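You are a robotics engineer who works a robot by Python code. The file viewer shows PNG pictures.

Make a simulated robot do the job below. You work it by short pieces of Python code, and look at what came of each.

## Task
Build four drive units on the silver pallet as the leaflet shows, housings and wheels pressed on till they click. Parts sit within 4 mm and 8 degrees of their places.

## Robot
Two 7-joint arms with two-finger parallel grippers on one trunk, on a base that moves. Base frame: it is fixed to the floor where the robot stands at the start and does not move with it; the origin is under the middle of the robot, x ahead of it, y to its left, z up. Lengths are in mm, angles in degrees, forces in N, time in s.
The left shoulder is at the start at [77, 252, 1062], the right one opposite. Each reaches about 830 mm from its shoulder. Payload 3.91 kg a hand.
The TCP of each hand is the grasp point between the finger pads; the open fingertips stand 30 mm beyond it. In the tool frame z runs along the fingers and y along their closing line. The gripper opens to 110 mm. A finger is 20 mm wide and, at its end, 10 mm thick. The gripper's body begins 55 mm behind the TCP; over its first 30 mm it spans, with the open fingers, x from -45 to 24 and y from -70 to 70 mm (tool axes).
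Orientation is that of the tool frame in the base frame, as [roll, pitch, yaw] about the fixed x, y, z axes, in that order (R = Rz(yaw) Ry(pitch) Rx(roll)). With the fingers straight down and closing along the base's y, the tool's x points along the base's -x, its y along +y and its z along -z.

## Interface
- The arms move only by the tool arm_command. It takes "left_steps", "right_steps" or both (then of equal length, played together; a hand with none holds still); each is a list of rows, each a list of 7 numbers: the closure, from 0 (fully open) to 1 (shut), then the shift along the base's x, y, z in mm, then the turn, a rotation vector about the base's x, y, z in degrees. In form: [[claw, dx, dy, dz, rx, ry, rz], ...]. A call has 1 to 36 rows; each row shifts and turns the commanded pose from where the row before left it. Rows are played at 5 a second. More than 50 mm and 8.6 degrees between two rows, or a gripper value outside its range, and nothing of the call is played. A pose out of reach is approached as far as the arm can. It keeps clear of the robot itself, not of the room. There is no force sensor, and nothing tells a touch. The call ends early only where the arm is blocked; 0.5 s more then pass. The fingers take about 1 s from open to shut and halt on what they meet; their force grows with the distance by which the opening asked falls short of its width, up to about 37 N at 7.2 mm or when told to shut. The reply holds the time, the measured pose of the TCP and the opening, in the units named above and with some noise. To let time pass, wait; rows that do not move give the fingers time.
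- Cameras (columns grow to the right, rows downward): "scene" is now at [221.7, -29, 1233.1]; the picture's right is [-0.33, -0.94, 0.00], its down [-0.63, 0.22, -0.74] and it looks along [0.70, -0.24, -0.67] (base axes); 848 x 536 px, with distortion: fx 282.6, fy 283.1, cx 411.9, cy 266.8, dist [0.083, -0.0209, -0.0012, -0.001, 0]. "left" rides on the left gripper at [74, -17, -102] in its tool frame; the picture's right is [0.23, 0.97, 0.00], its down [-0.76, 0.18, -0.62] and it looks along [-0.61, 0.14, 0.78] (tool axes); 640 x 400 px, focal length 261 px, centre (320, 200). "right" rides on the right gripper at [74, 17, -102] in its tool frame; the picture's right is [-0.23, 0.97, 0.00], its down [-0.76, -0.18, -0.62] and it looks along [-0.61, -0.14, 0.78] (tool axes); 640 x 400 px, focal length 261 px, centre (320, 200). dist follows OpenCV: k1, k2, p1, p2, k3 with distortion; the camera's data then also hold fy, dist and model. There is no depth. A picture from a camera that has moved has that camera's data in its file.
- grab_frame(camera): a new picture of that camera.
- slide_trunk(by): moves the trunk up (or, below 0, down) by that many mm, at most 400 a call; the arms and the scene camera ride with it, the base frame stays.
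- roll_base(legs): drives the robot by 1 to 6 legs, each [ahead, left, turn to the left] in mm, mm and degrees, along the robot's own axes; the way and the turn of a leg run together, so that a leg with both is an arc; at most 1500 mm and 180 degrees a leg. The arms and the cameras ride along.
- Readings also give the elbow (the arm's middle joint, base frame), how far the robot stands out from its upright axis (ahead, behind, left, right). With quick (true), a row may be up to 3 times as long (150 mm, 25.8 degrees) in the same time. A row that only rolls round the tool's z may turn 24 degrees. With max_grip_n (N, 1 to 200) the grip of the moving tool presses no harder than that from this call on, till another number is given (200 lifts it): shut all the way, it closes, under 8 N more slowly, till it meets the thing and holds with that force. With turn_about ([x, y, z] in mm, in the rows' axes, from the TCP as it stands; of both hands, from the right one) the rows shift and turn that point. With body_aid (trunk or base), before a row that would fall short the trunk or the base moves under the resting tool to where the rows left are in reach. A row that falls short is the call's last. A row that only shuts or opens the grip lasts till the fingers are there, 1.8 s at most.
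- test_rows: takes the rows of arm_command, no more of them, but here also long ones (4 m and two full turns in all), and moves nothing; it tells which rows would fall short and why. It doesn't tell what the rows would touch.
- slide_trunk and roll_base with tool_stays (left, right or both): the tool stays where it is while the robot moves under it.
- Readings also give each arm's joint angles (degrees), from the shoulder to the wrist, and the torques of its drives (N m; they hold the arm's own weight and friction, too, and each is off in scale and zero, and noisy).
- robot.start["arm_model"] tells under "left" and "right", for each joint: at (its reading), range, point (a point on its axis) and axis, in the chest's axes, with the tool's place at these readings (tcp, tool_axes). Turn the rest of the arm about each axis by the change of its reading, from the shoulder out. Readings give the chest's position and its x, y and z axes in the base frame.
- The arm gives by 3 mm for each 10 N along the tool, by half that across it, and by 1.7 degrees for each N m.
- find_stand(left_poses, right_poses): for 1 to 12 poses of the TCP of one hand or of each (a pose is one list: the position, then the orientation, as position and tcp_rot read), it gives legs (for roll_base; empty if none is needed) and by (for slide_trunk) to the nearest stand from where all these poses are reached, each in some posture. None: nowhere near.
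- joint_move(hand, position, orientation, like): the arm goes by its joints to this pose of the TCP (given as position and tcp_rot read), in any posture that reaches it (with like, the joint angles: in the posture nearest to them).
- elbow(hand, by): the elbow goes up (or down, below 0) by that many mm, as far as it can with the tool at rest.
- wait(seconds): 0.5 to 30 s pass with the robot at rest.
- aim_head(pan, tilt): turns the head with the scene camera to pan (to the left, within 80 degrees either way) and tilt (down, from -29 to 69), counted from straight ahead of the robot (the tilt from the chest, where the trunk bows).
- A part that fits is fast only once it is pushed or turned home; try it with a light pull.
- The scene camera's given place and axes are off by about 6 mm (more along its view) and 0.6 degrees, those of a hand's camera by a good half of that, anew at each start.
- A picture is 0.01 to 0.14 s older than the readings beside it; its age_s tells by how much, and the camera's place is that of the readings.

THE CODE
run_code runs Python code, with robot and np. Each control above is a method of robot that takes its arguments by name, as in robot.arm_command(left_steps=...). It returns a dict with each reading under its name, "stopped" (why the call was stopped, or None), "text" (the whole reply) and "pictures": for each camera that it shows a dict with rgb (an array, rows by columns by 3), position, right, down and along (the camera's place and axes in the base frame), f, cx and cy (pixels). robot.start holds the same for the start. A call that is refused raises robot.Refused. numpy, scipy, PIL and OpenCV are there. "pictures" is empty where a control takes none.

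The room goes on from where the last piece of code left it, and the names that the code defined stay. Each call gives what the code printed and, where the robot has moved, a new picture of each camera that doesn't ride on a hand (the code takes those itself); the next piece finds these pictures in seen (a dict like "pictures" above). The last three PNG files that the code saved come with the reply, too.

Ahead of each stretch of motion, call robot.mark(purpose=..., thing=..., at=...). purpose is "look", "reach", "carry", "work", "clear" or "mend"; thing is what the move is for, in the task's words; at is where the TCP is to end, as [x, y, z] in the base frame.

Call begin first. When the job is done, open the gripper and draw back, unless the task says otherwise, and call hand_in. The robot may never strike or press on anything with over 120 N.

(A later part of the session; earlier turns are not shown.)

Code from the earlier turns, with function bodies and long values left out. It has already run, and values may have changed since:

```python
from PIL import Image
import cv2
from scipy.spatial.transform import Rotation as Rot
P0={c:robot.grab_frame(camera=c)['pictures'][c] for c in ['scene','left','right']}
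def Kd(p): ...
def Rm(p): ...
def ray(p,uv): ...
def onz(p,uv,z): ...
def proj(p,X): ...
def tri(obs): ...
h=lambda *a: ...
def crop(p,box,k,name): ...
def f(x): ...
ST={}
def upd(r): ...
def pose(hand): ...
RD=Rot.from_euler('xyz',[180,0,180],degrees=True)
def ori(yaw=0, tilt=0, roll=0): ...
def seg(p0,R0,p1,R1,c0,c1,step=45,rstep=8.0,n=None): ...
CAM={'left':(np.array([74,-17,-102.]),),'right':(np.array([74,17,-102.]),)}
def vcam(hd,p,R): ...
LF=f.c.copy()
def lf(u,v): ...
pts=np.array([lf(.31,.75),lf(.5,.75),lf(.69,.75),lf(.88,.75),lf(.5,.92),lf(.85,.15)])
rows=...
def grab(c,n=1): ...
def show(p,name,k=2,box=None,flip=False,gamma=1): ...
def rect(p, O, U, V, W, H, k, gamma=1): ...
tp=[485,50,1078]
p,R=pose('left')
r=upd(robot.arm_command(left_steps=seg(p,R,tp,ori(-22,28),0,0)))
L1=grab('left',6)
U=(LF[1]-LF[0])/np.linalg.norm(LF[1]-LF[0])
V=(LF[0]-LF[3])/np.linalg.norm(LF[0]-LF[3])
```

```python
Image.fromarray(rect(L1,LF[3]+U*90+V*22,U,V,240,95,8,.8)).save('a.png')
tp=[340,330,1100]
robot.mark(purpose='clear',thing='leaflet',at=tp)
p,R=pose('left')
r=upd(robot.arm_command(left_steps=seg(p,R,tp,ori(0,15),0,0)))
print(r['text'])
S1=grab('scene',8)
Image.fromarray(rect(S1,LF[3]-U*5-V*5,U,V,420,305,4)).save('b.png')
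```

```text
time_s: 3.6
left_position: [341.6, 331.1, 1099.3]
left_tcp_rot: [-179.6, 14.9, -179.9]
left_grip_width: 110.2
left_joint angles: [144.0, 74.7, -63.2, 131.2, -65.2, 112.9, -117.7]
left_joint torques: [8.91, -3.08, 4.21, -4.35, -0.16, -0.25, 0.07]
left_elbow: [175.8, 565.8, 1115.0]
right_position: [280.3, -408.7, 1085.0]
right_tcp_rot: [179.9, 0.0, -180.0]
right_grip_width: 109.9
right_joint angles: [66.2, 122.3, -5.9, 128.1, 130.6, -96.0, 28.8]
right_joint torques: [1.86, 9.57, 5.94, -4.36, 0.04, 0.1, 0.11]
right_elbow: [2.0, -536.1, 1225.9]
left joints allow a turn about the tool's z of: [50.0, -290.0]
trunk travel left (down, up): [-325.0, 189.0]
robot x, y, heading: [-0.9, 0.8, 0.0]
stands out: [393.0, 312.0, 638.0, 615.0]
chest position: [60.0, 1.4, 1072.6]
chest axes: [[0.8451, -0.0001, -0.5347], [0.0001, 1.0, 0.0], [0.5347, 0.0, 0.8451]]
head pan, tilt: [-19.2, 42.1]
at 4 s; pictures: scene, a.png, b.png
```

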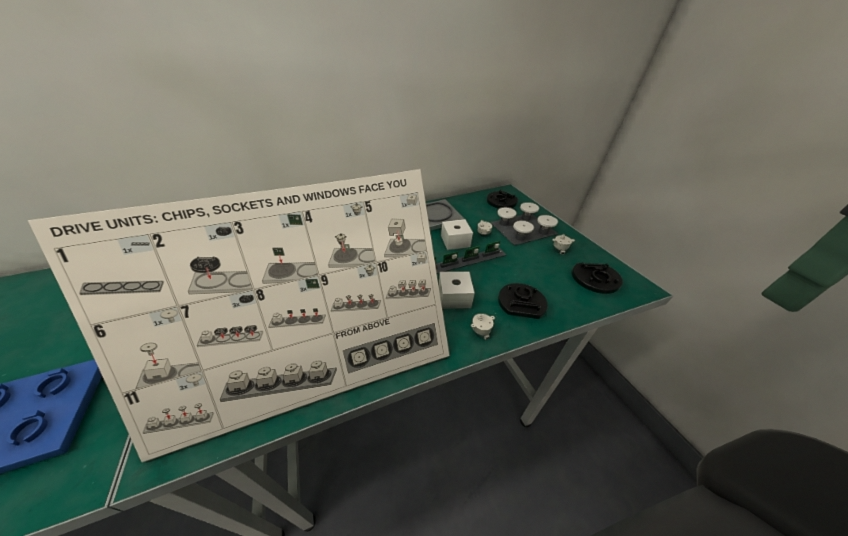

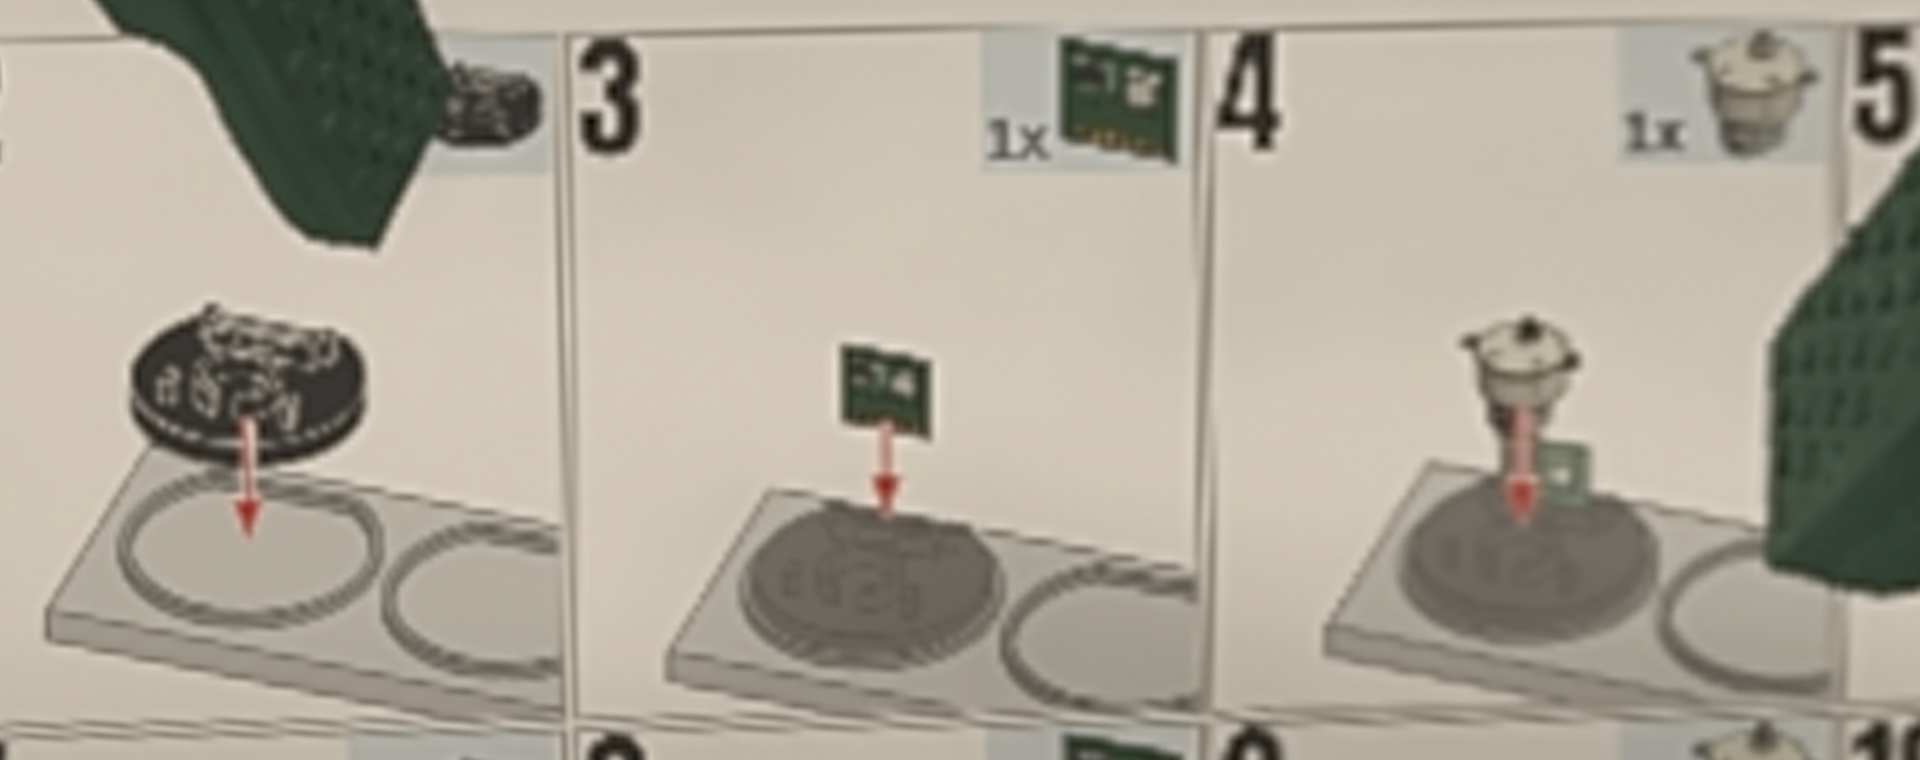

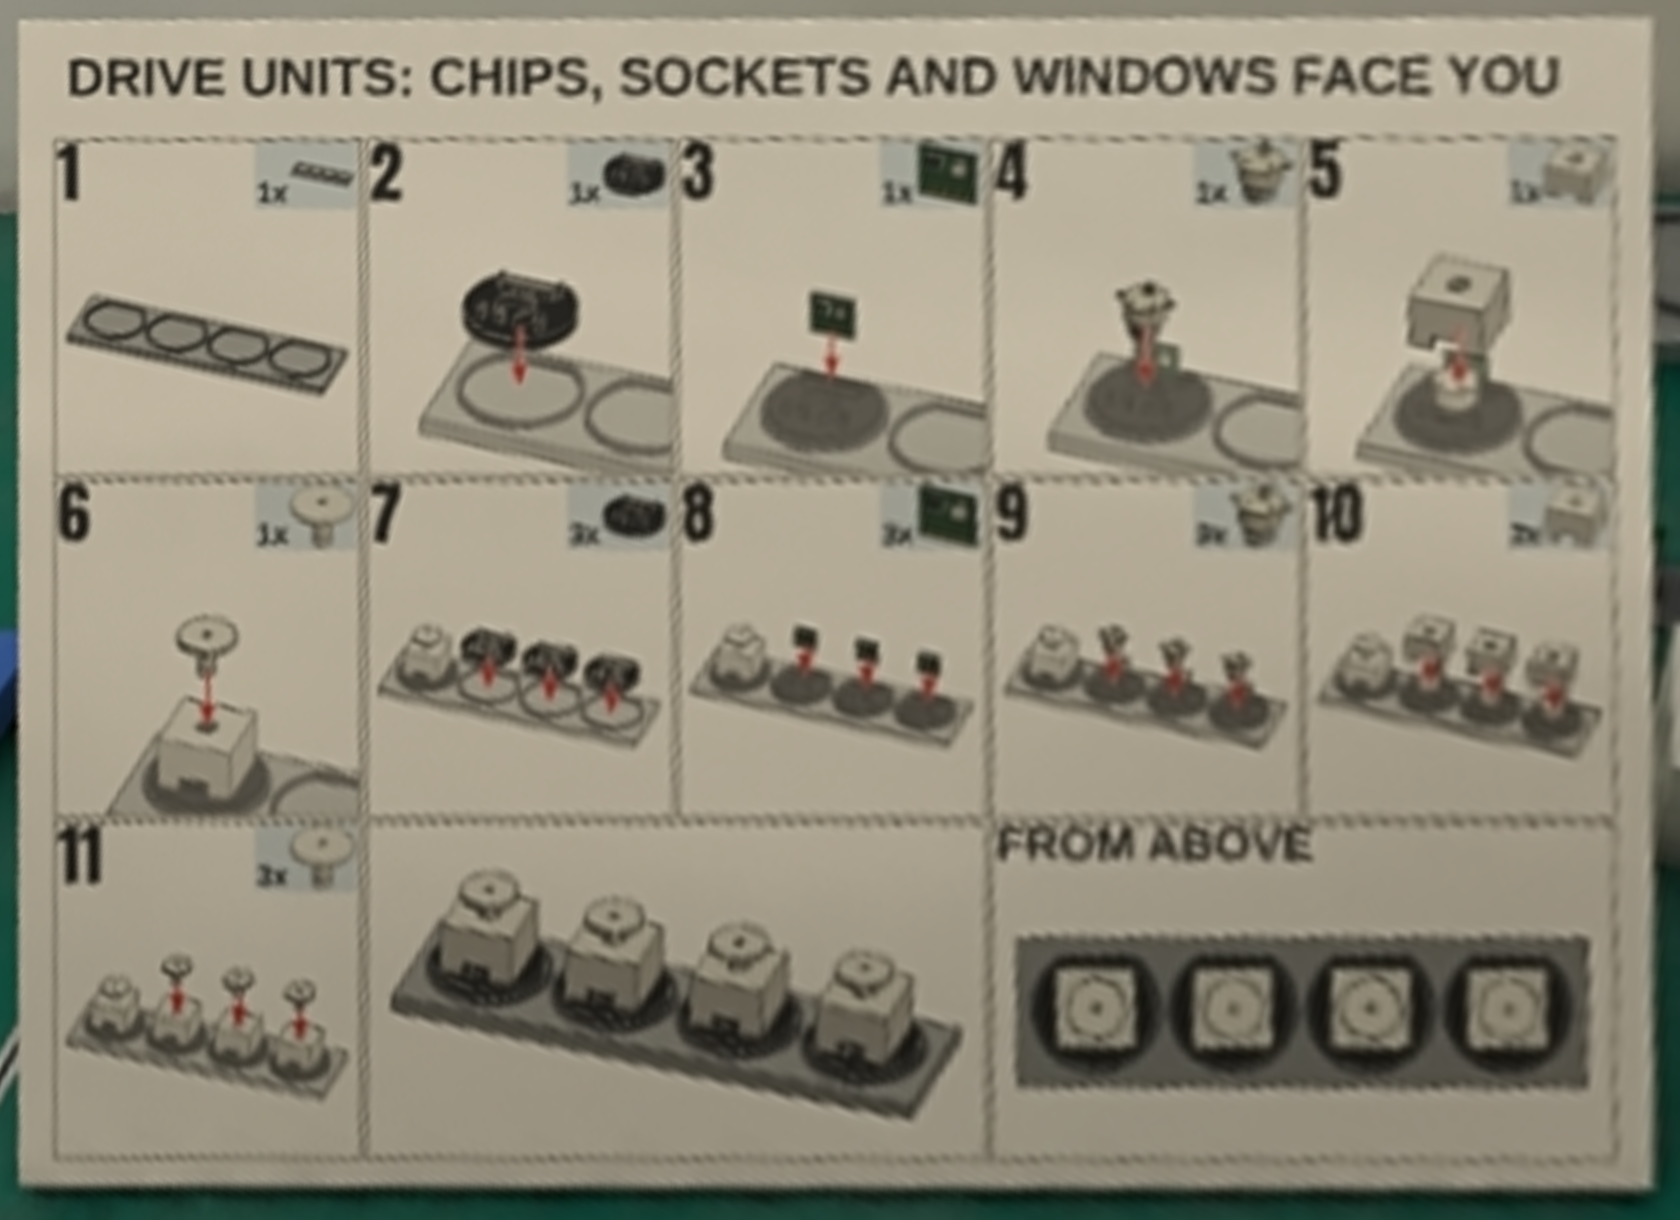

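```python
robot.mark(purpose='look',thing='floor to the right of the robot',at=ST['right_position'])
r=upd(robot.aim_head(pan=-65,tilt=50))
S2=grab('scene',2);show(S2,'a.png',2,gamma=.7)
print({k:v for k,v in S2.items() if k!='rgb'})
```

```text
{'position': array([ 173.1,  -73.2, 1220.2]), 'right': array([-0.9064, -0.4223,  0.    ]), 'down': array([-0.3238,  0.695 , -0.642 ]), 'along': array([ 0.2711, -0.582 , -0.7667]), 'f': 282.6, 'cx': 411.9, 'cy': 266.8, 'fy': 283.1, 'dist': array([ 0.083 , -0.0209, -0.0012, -0.001 ,  0.    ]), 'model': 'radial', 'age_s': 0.125}
at 5 s; pictures: scene, a.png
```

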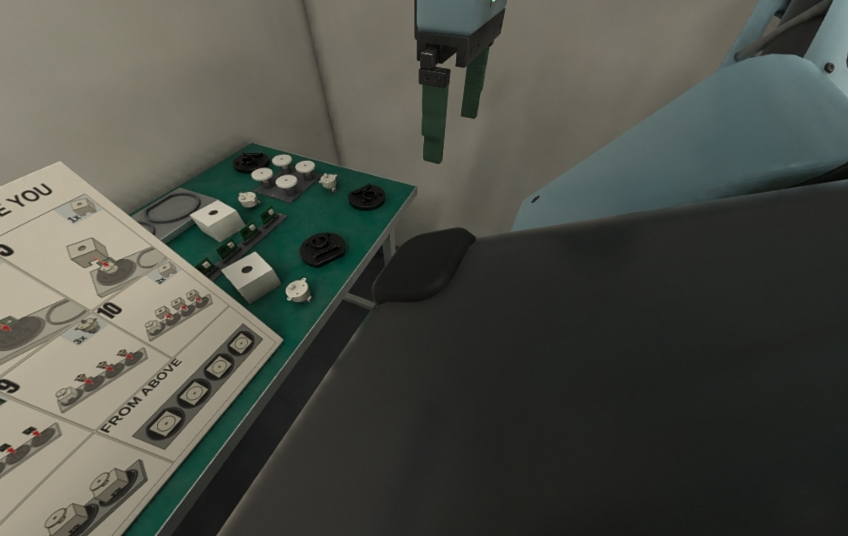

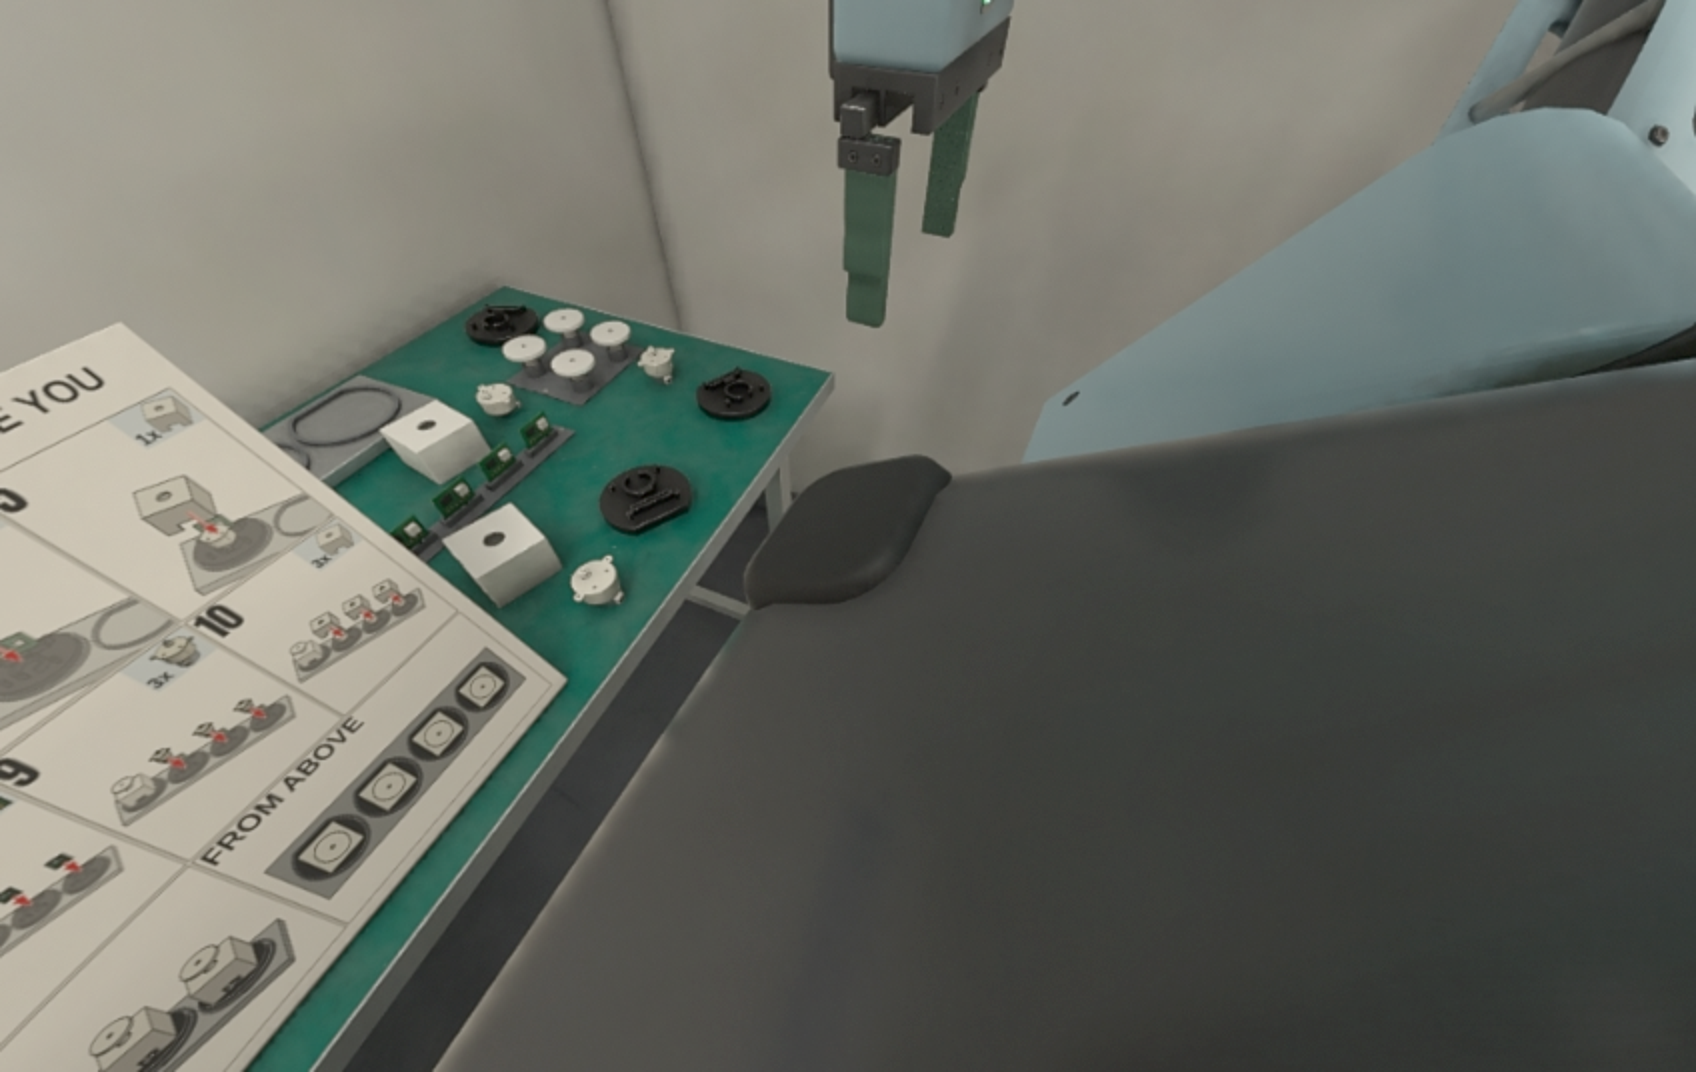

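```python
def P6(p,R): return [float(v) for v in p]+[float(v) for v in R.as_euler('xyz',degrees=True)]
ps=[P6([850,-320,850],ori()),P6([850,-30,850],ori()),P6([850,-30,960],ori()),P6([850,-530,850],ori(-30)),P6([462,-244,845],ori()),P6([500,-530,845],ori()),P6([700,-100,850],ori())]
print(robot.find_stand(right_poses=ps))
ps+=[P6([850,100,850],ori())]
print(robot.find_stand(right_poses=ps))
am=robot.start['arm_model']
for hd in am:
    P=np.array(am[hd]['point']);print(np.linalg.norm(P[3]-P[1]),np.linalg.norm(P[5]-P[3]),np.linalg.norm(am[hd]['tcp']-P[5]))
```

```text
{'stopped': None, 'text': 'legs: None\nby: None', 'legs': None, 'by': None, 'pictures': {}}
{'stopped': None, 'text': 'legs: None\nby: None', 'legs': None, 'by': None, 'pictures': {}}
334.12407874919757 308.71081937632187 189.93240903016
334.101810830172 308.6154565150618 190.01699923954172
at 5 s; pictures: scene
```

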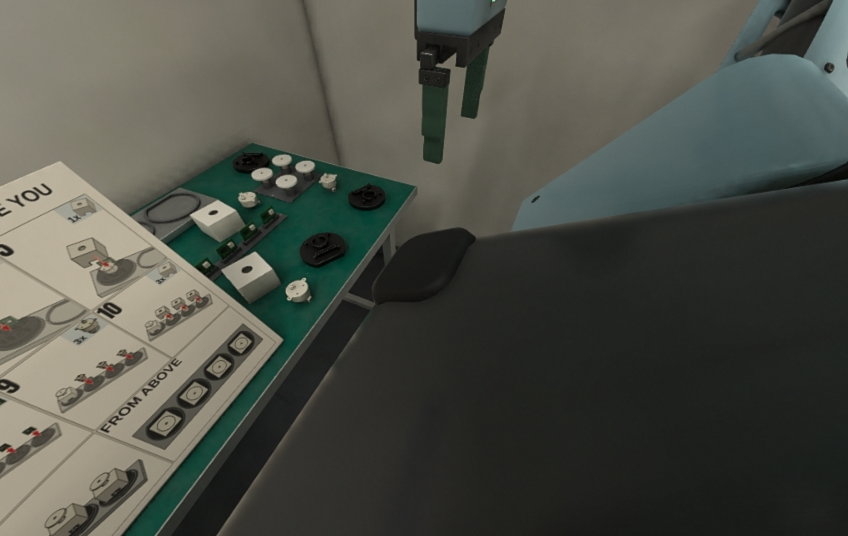

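```python
robot.mark(purpose='reach',thing='parts and silver pallet',at=[420,-690,1085])
r=upd(robot.aim_head(pan=8,tilt=45))
r=upd(robot.roll_base(legs=[[140,-280,0]]))
print(r['text'])
S3=grab('scene',8);show(S3,'a.png',2,gamma=.8)
print({k:v for k,v in S3.items() if k!='rgb'})
```

```text
time_s: 10.1
left_position: [483.0, 46.5, 1099.9]
left_tcp_rot: [-179.8, 14.9, -179.9]
left_grip_width: 110.2
left_joint angles: [144.0, 74.5, -63.3, 131.2, -65.3, 113.0, -117.6]
left_joint torques: [8.98, -2.21, 4.35, -4.38, -0.15, -0.4, 0.05]
left_elbow: [319.8, 278.1, 1118.3]
right_position: [420.2, -695.8, 1085.1]
right_tcp_rot: [-180.0, 0.0, 179.8]
right_grip_width: 109.9
right_joint angles: [66.2, 122.3, -5.9, 128.2, 130.6, -96.0, 28.8]
right_joint torques: [2.25, 9.38, 5.75, -4.38, 0.04, 0.12, 0.11]
right_elbow: [143.5, -821.3, 1221.6]
trunk travel left (down, up): [-324.0, 190.0]
robot x, y, heading: [141.8, -290.1, -0.3]
stands out: [377.0, 312.0, 638.0, 615.0]
chest position: [200.6, -285.7, 1073.2]
chest axes: [[0.8452, -0.0031, -0.5344], [0.0034, 1.0, -0.0005], [0.5344, -0.0014, 0.8452]]
head pan, tilt: [7.9, 45.0]
{'position': array([ 363.5, -274.3, 1227.5]), 'right': array([ 1.344e-01, -9.909e-01,  5.000e-04]), 'down': array([-0.7009, -0.0954, -0.7068]), 'along': array([ 0.7005,  0.0946, -0.7074]), 'f': 282.6, 'cx': 411.9, 'cy': 266.8, 'fy': 283.1, 'dist': array([ 0.083 , -0.0209, -0.0012, -0.001 ,  0.    ]), 'model': 'radial', 'age_s': 0.101}
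at 10 s; pictures: scene, a.png
```

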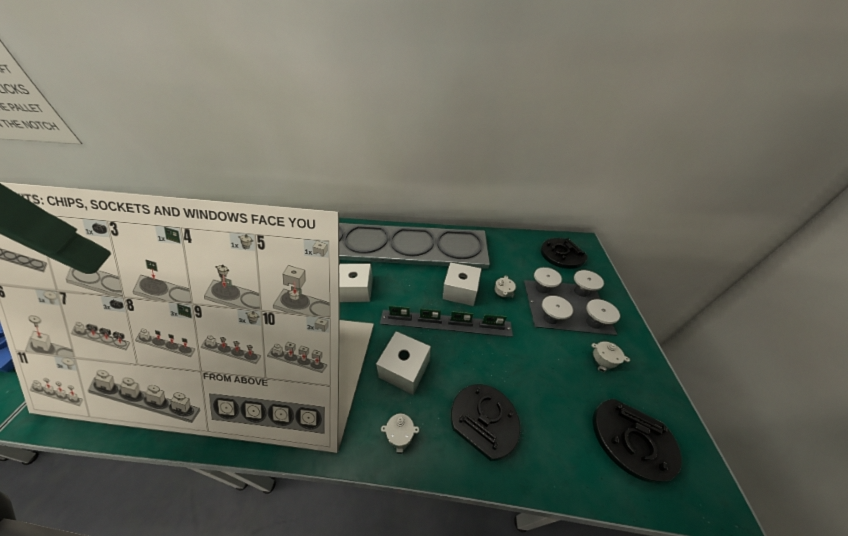

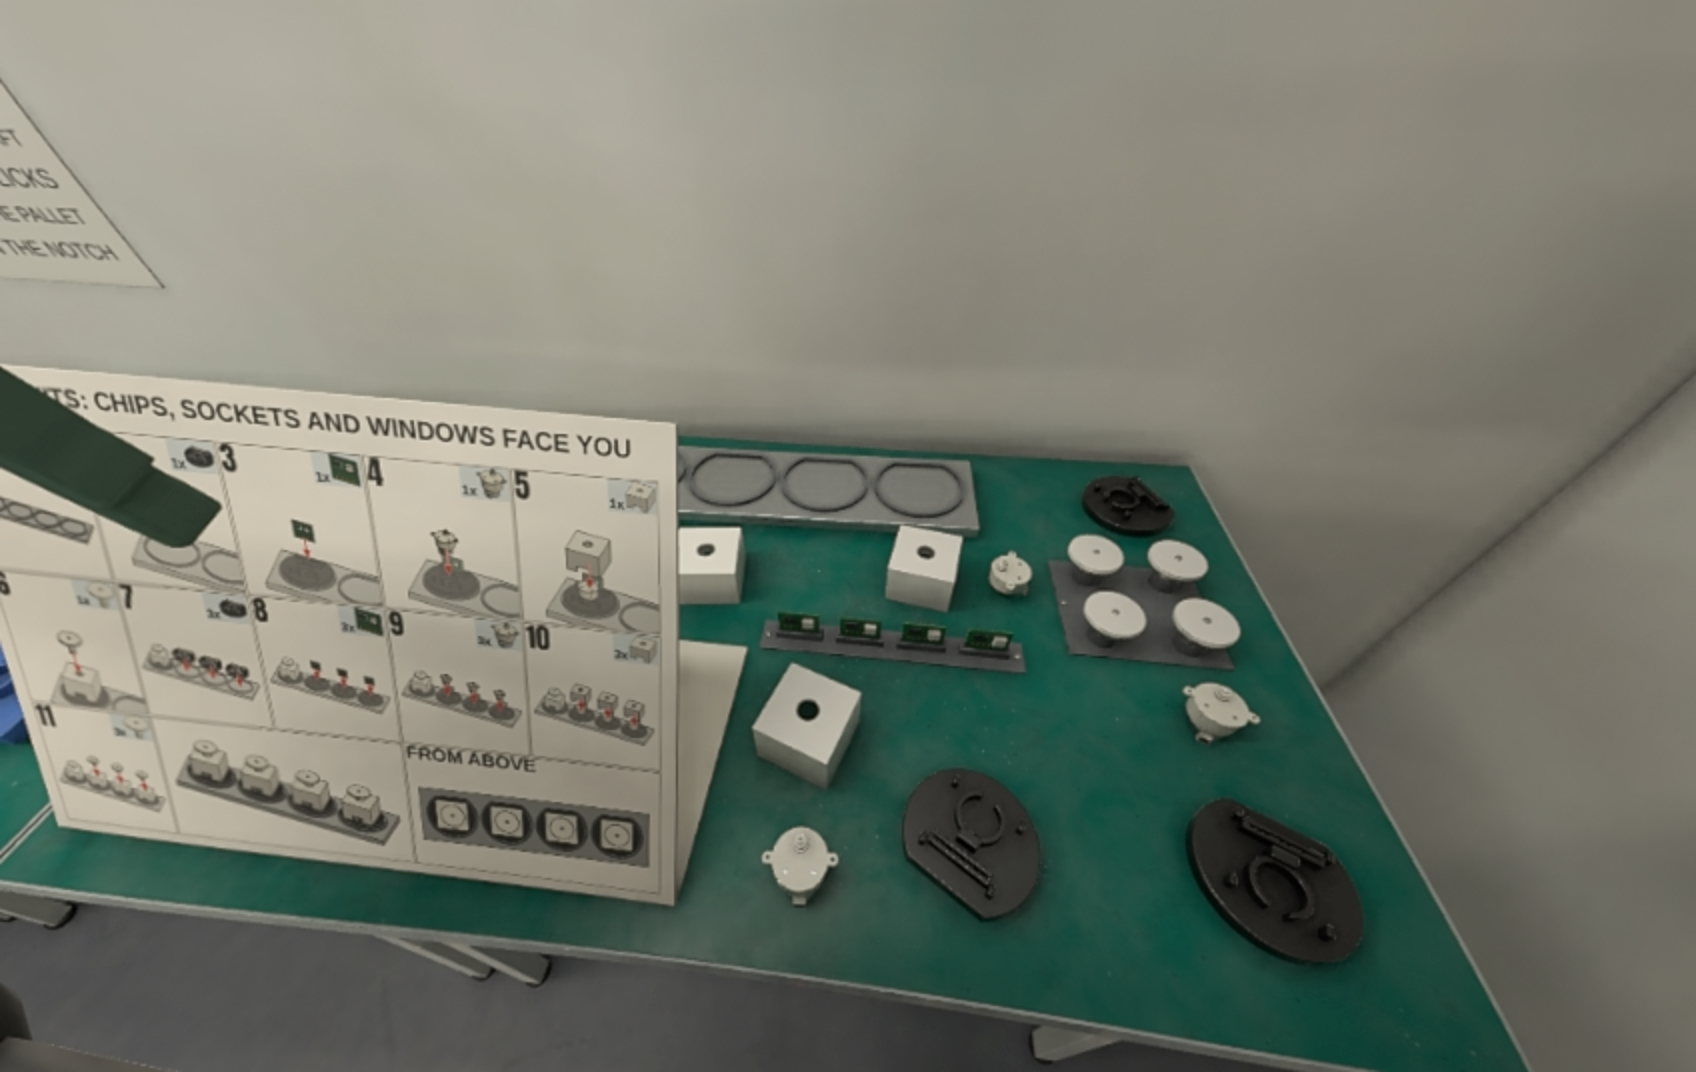

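```python
robot.mark(purpose='look',thing='notice on the wall',at=ST['right_position'])
r=upd(robot.aim_head(pan=40,tilt=25))
S4=grab('scene',8);show(S4,'a.png',2,gamma=.8)
Image.fromarray(rect(S3,[950,50,815],[0,-1,0],[-1,0,0],700,570,2.5,.7)).save('b.png')
```

```text
at 12 s; pictures: scene, a.png, b.png
```

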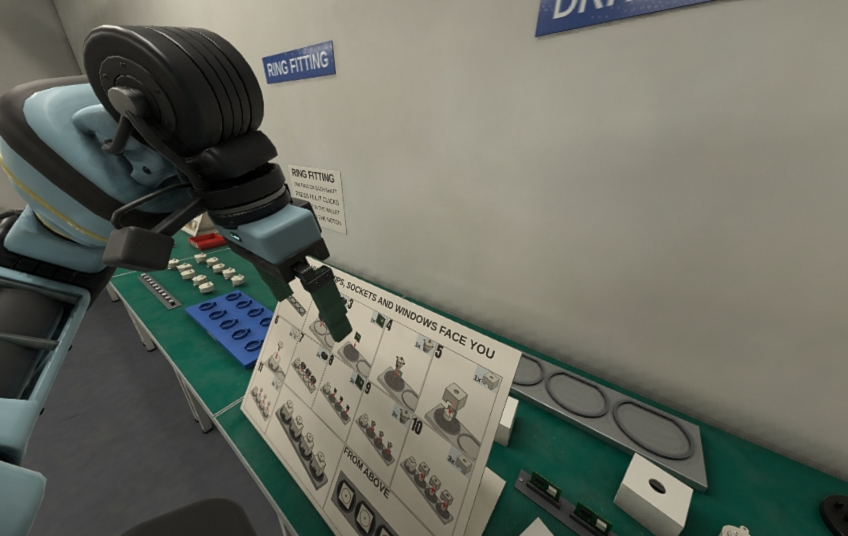

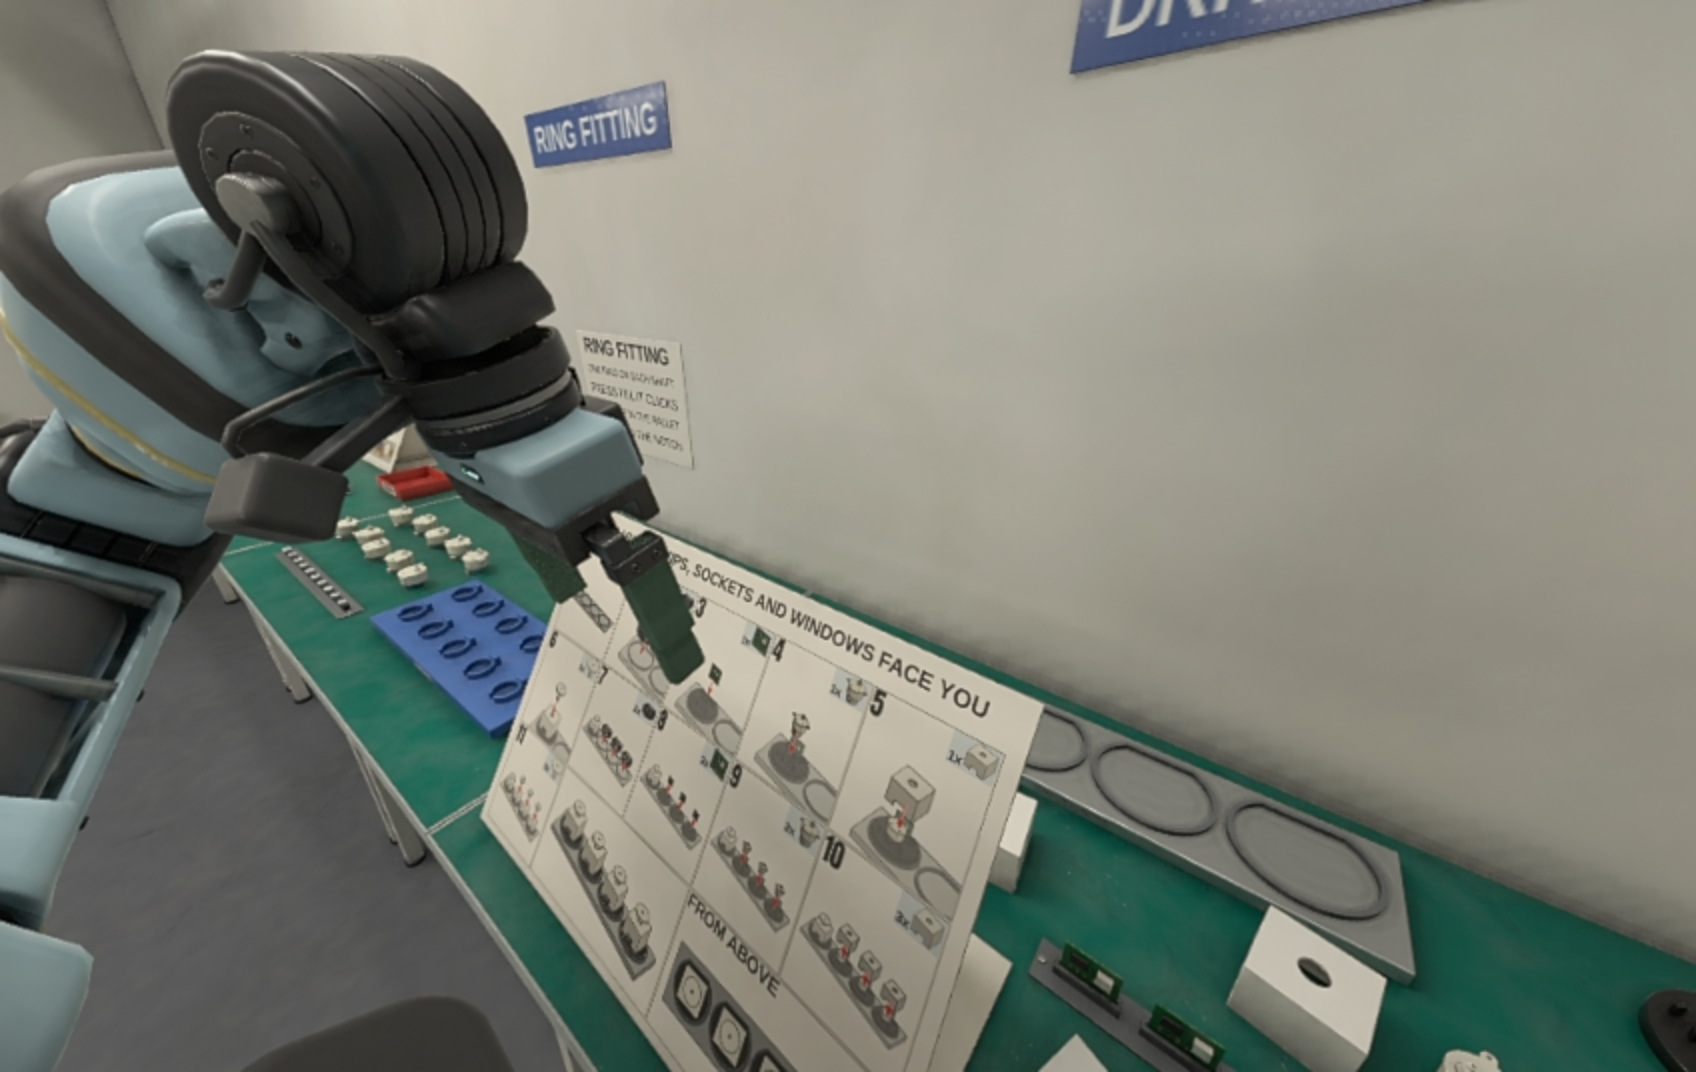

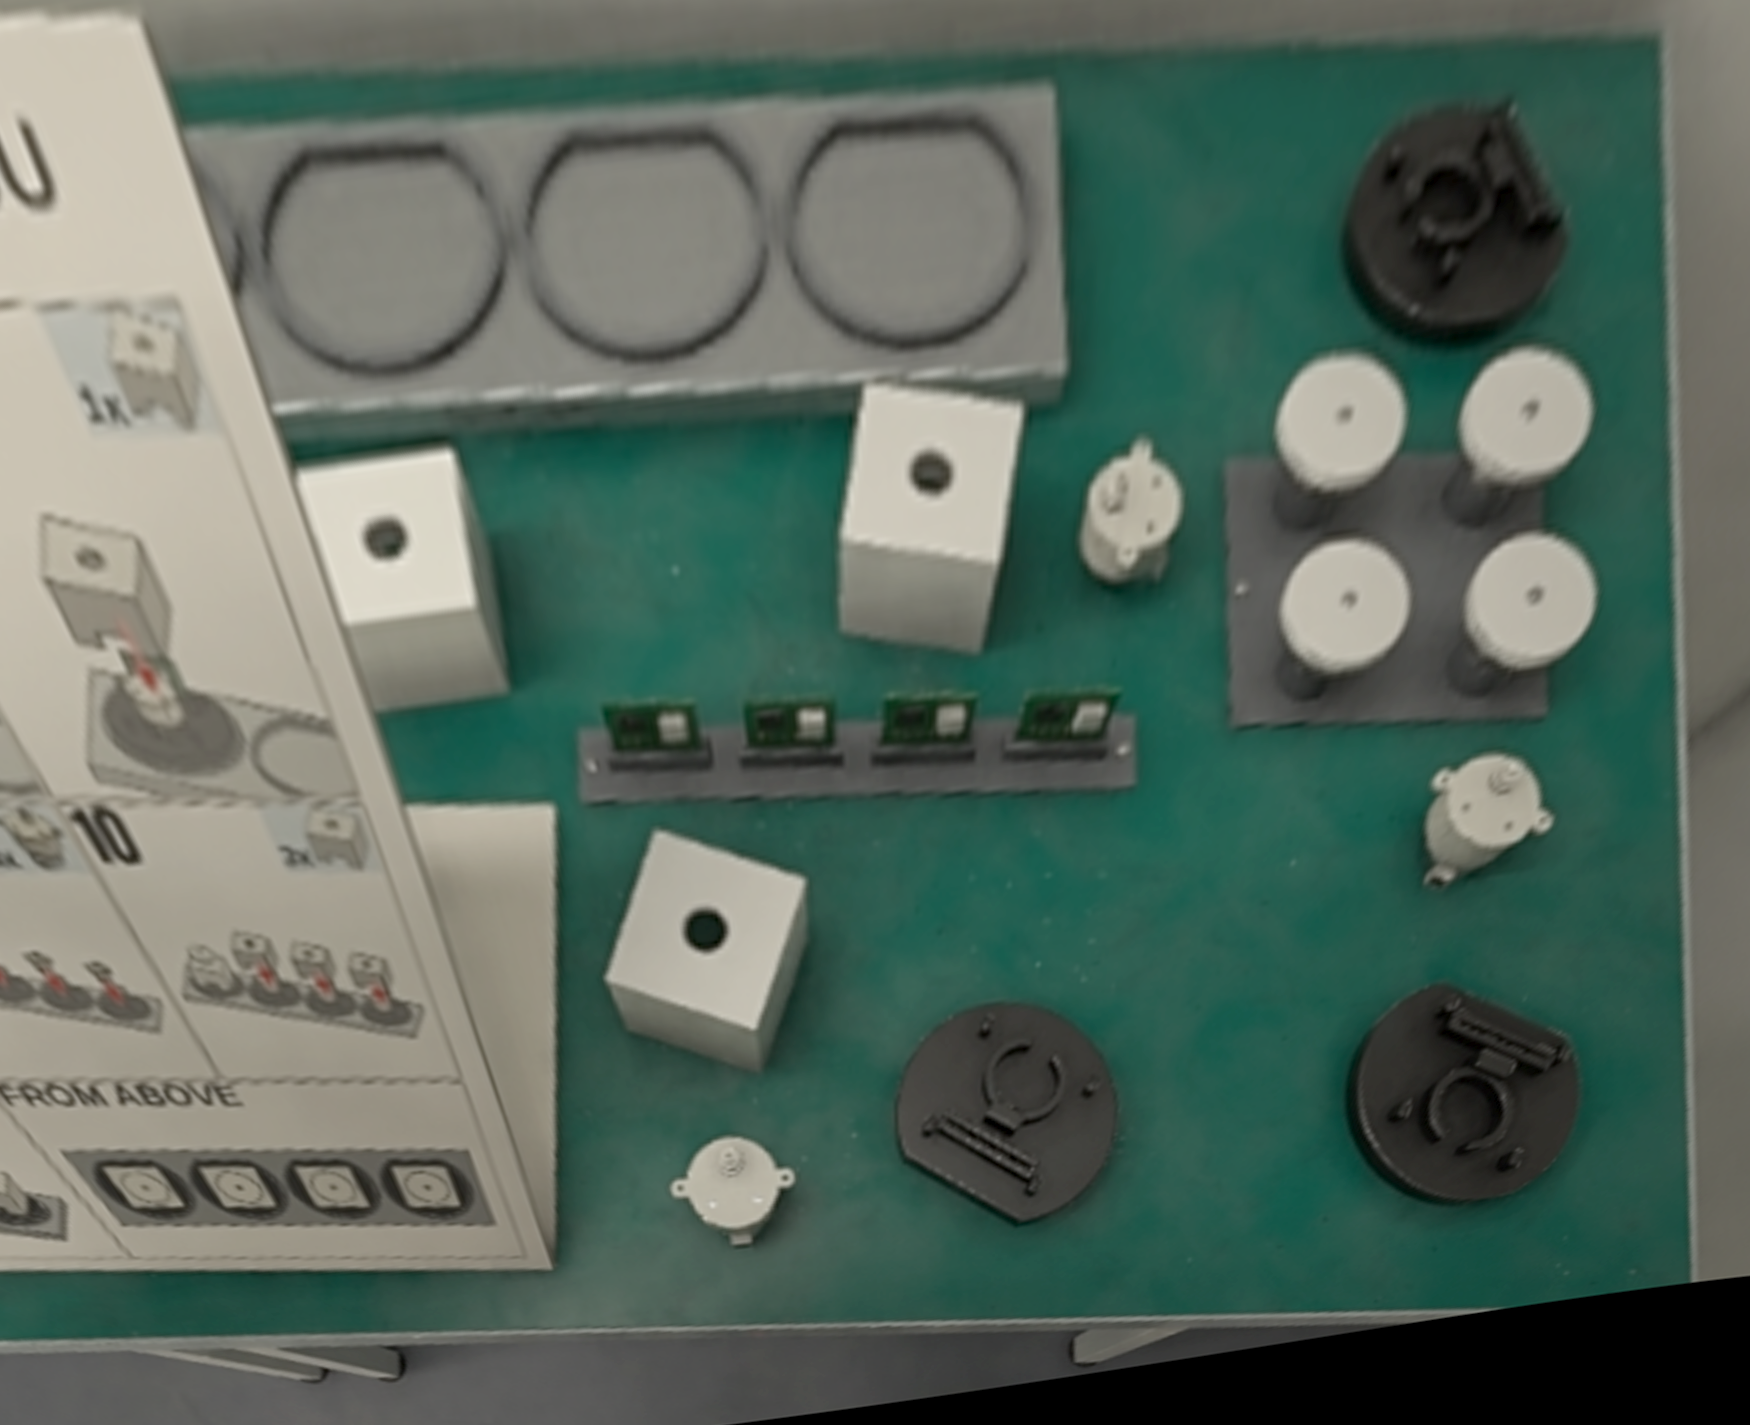

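```python
robot.mark(purpose='reach',thing='parts behind the leaflet',at=[420,-696,1235])
r=upd(robot.aim_head(pan=8,tilt=52))
r=upd(robot.slide_trunk(by=150))
print(r['text'])
S5=grab('scene',8);show(S5,'a.png',2,gamma=.8)
print({k:v for k,v in S5.items() if k!='rgb'})
L5=grab('left',4);show(L5,'b.png',2,flip=True)
```

```text
time_s: 15.2
left_position: [484.4, 45.2, 1246.9]
left_tcp_rot: [-179.8, 14.9, -179.9]
left_grip_width: 110.2
left_joint angles: [114.5, 69.4, -53.9, 126.1, -73.5, 115.0, -120.1]
left_joint torques: [11.28, -0.67, 4.82, -3.82, -0.09, -0.3, 0.1]
left_elbow: [312.8, 266.5, 1255.6]
right_position: [420.9, -695.3, 1234.1]
right_tcp_rot: [-180.0, 0.0, 179.8]
right_grip_width: 109.9
right_joint angles: [36.8, 117.7, 4.1, 123.5, 126.2, -95.5, 31.2]
right_joint torques: [5.07, 11.0, 6.41, -4.4, 0.16, 0.02, 0.05]
right_elbow: [147.5, -833.3, 1374.6]
trunk travel left (down, up): [-474.0, 40.0]
robot x, y, heading: [142.0, -290.4, -0.3]
stands out: [371.0, 280.0, 630.0, 626.0]
chest position: [155.1, -287.5, 1224.4]
chest axes: [[0.9587, -0.0033, -0.2844], [0.0034, 1.0, 0.0], [0.2844, -0.001, 0.9587]]
head pan, tilt: [8.1, 52.0]
{'position': array([ 281.2, -275.6, 1388.1]), 'right': array([ 0.1373, -0.9905,  0.    ]), 'down': array([-0.7803, -0.1081, -0.616 ]), 'along': array([ 0.6102,  0.0846, -0.7877]), 'f': 282.6, 'cx': 411.9, 'cy': 266.8, 'fy': 283.1, 'dist': array([ 0.083 , -0.0209, -0.0012, -0.001 ,  0.    ]), 'model': 'radial', 'age_s': 0.104}
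at 15 s; pictures: scene, a.png, b.png
```

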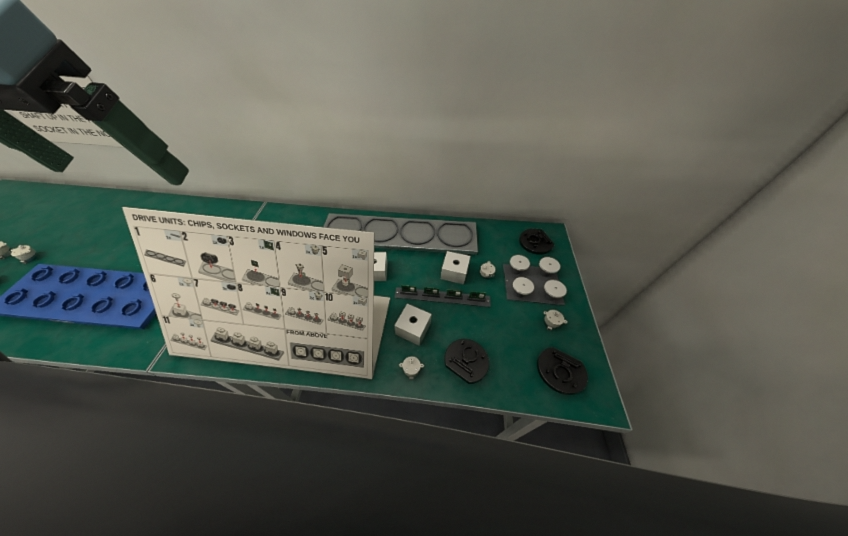

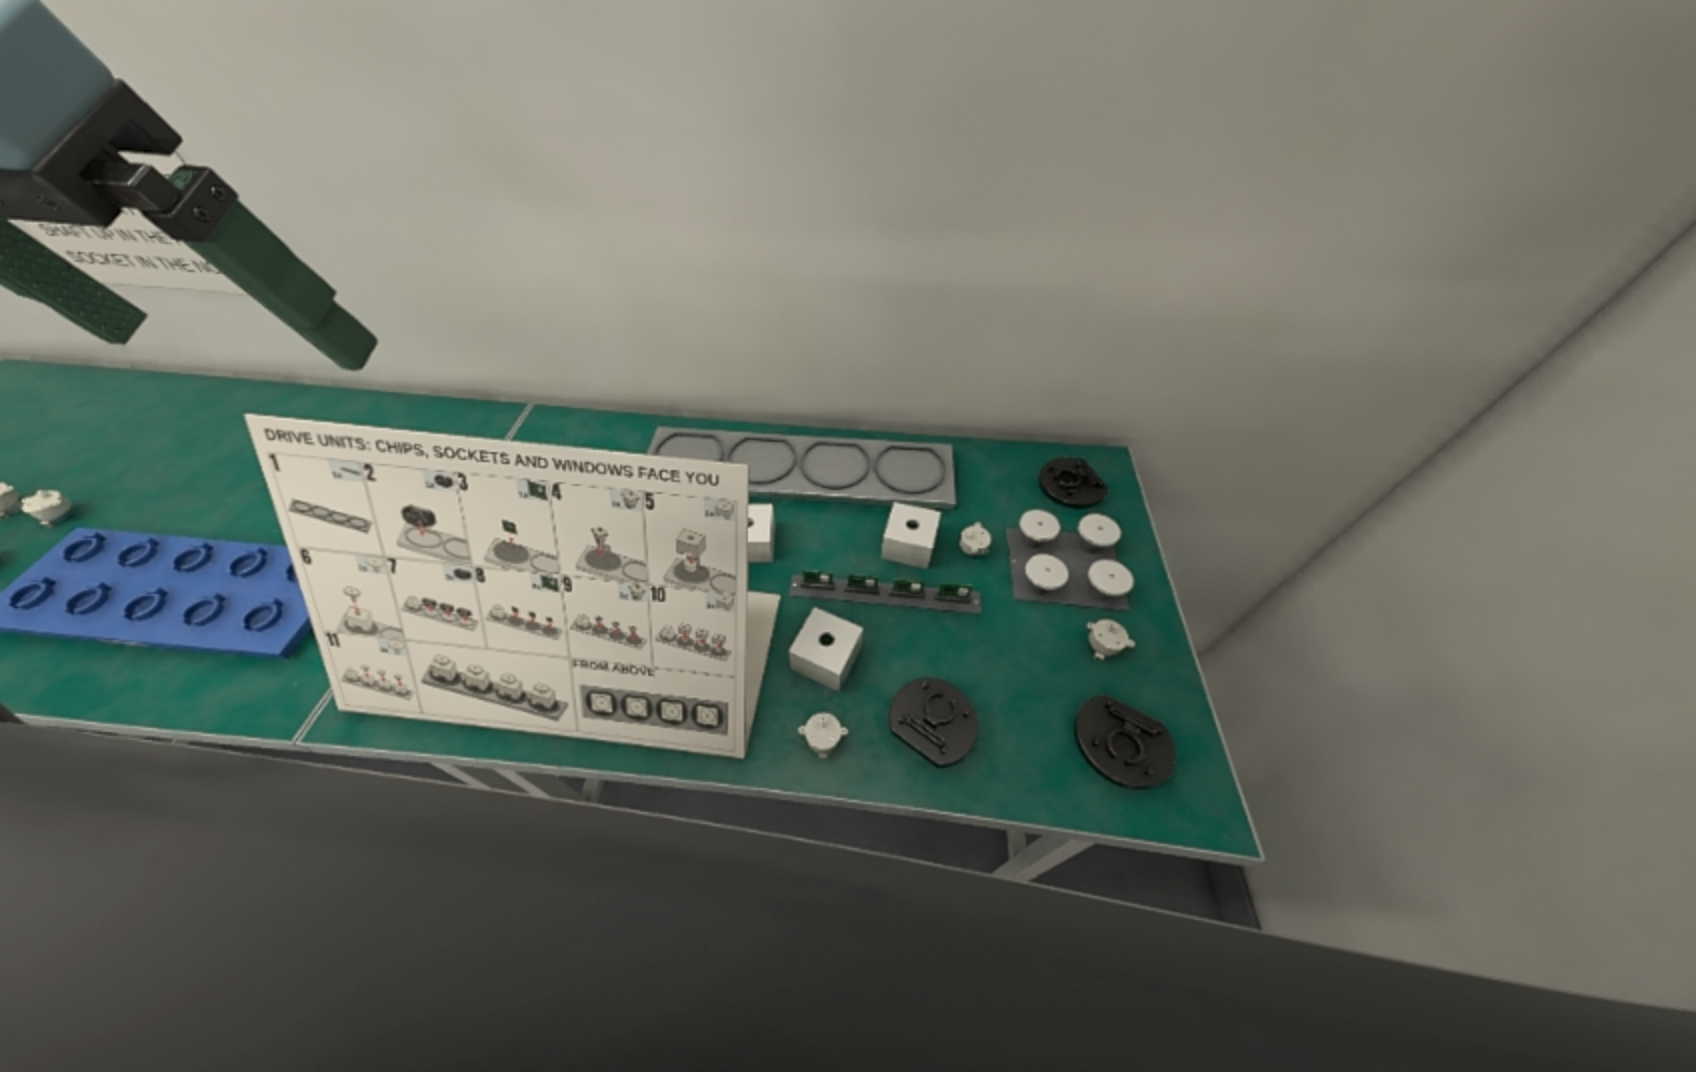

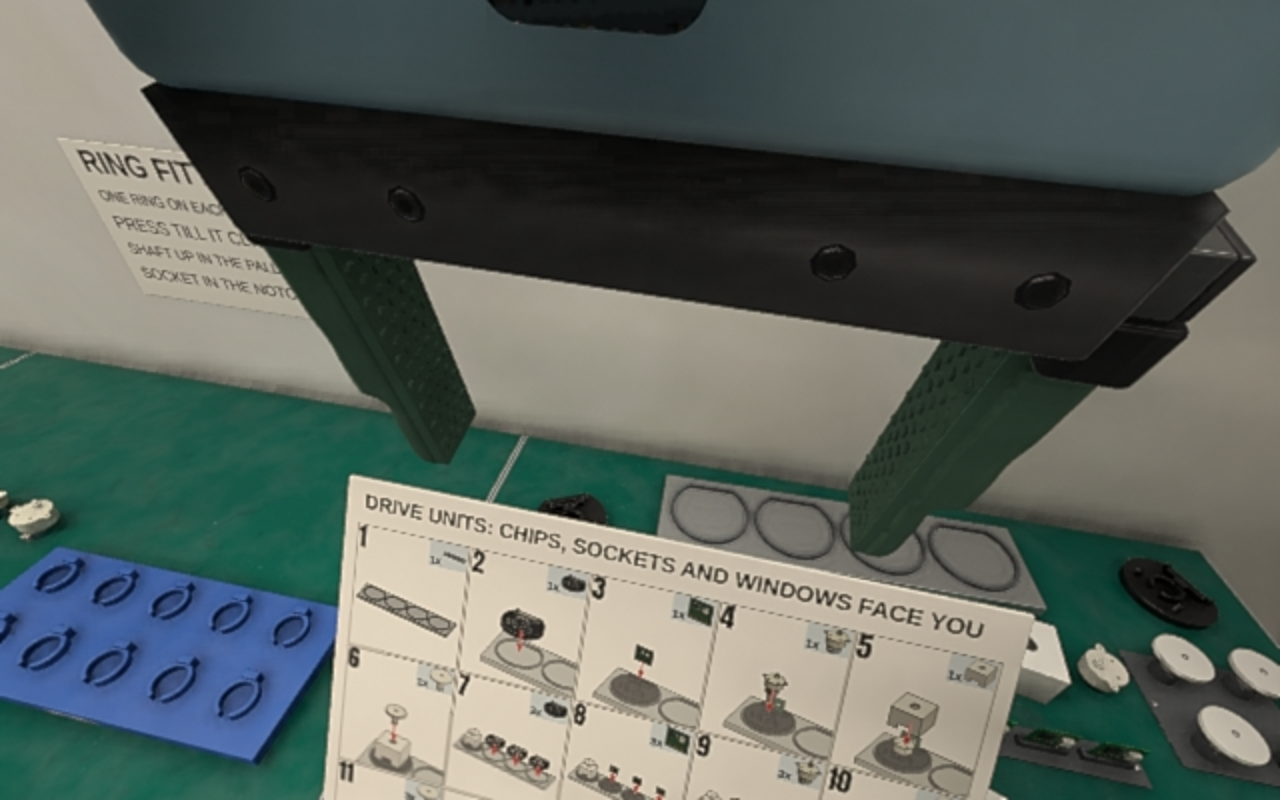

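```python
def fl(u,v,k=2): return np.array([640-u/k-.5,400-v/k-.5])
print('base4 far edge',onz(L5,fl(575,494),825).round(),onz(L5,fl(540,510),822).round(),onz(L5,fl(608,522),822).round())
print('pallet FL',tri([(L5,fl(667,477)),(S5,h(658,427))]))
print('pallet FR',tri([(L5,fl(1004,528)),(S5,h(953,445)),(S3,h(970,461)),(S4,h(1398,853)),(S1,h(892,400))]))
print('pallet NR',tri([(L5,fl(1046,607)),(S5,h(955,501)),(S3,h(980,526)),(S4,h(1416,975))]))
print('table FR',tri([(L5,fl(1198,550)),(S5,h(1129,447)),(S3,h(1188,466)),(S1,h(1022,370)),(S2,h(506,287))]))
print('leaf TR',tri([(L5,fl(1033,615)),(S5,h(748,464)),(S3,h(677,423)),(S1,h(842,339)),(S2,h(122,323)),(S4,h(1045,704))]))
print('leaf TL',tri([(L5,fl(350,475)),(S5,h(245,414)),(S1,h(58,442))]))
print('foot',tri([(S5,h(779,594)),(S3,h(747,647))]))
print('H1',tri([(S5,h(826,639)),(S3,h(808,709)),(S1,h(912,565)),(S2,h(494,540))]))
print('H2',tri([(S5,h(912,524)),(S3,h(926,552)),(S1,h(913,455)),(S2,h(427,426)),(S4,h(1313,971))]))
print('sign',tri([(L5,fl(145,294)),(S4,h(640,455))]), )
print('wall',[onz(S5,h(*u),0).round() for u in[(1210,655)]])
```

```text
base4 far edge [824. 181. 825.] [789. 215. 822.] [794. 128. 822.]
pallet FL (array([920.9,  75. , 788.9]), [[0.1, -0.4], [0.1, -0.3]])
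pallet FR (array([ 933.2, -379. ,  800.3]), [[-0.8, -2.8], [-0.3, -0.8], [1.2, 0.5], [2.7, 0.0], [-2.4, -0.7]])
pallet NR (array([ 815.6, -381.5,  805.1]), [[0.8, -2.3], [-0.2, -0.5], [0.4, 0.2], [1.8, -2.7]])
table FR (array([ 987.2, -650.8,  776.5]), [[-0.1, -3.4], [1.3, -0.5], [2.5, 0.5], [-2.0, -0.3], [-2.4, -1.1]])
leaf TR (array([ 594.4, -169.8, 1062.6]), [[0.8, -3.3], [-0.2, 0.6], [1.8, 0.8], [-1.6, -1.5], [-6.9, -2.5], [3.2, 2.1]])
leaf TL (array([ 598.9,  259.5, 1055.3]), [[-5.4, -0.0], [-2.4, -0.8], [-6.1, 2.1]])
foot (array([ 619.6, -175.4,  828.6]), [[-0.1, 0.2], [0.2, -0.3]])
H1 (array([ 564.1, -237.7,  837.8]), [[-0.3, 0.7], [1.7, 1.8], [-0.7, -0.4], [-2.0, -0.4]])
H2 (array([ 736.9, -322.2,  836.6]), [[-0.4, 0.7], [0.9, 1.2], [-0.6, -0.3], [-2.8, -0.4], [3.0, 2.2]])
sign (array([1332.6, 1440.8,  686.8]), [[-10.6, 3.5], [-7.1, 1.4]])
wall [array([ 1099., -1174.,     0.])]
at 15 s; pictures: none, as the robot has not moved
```

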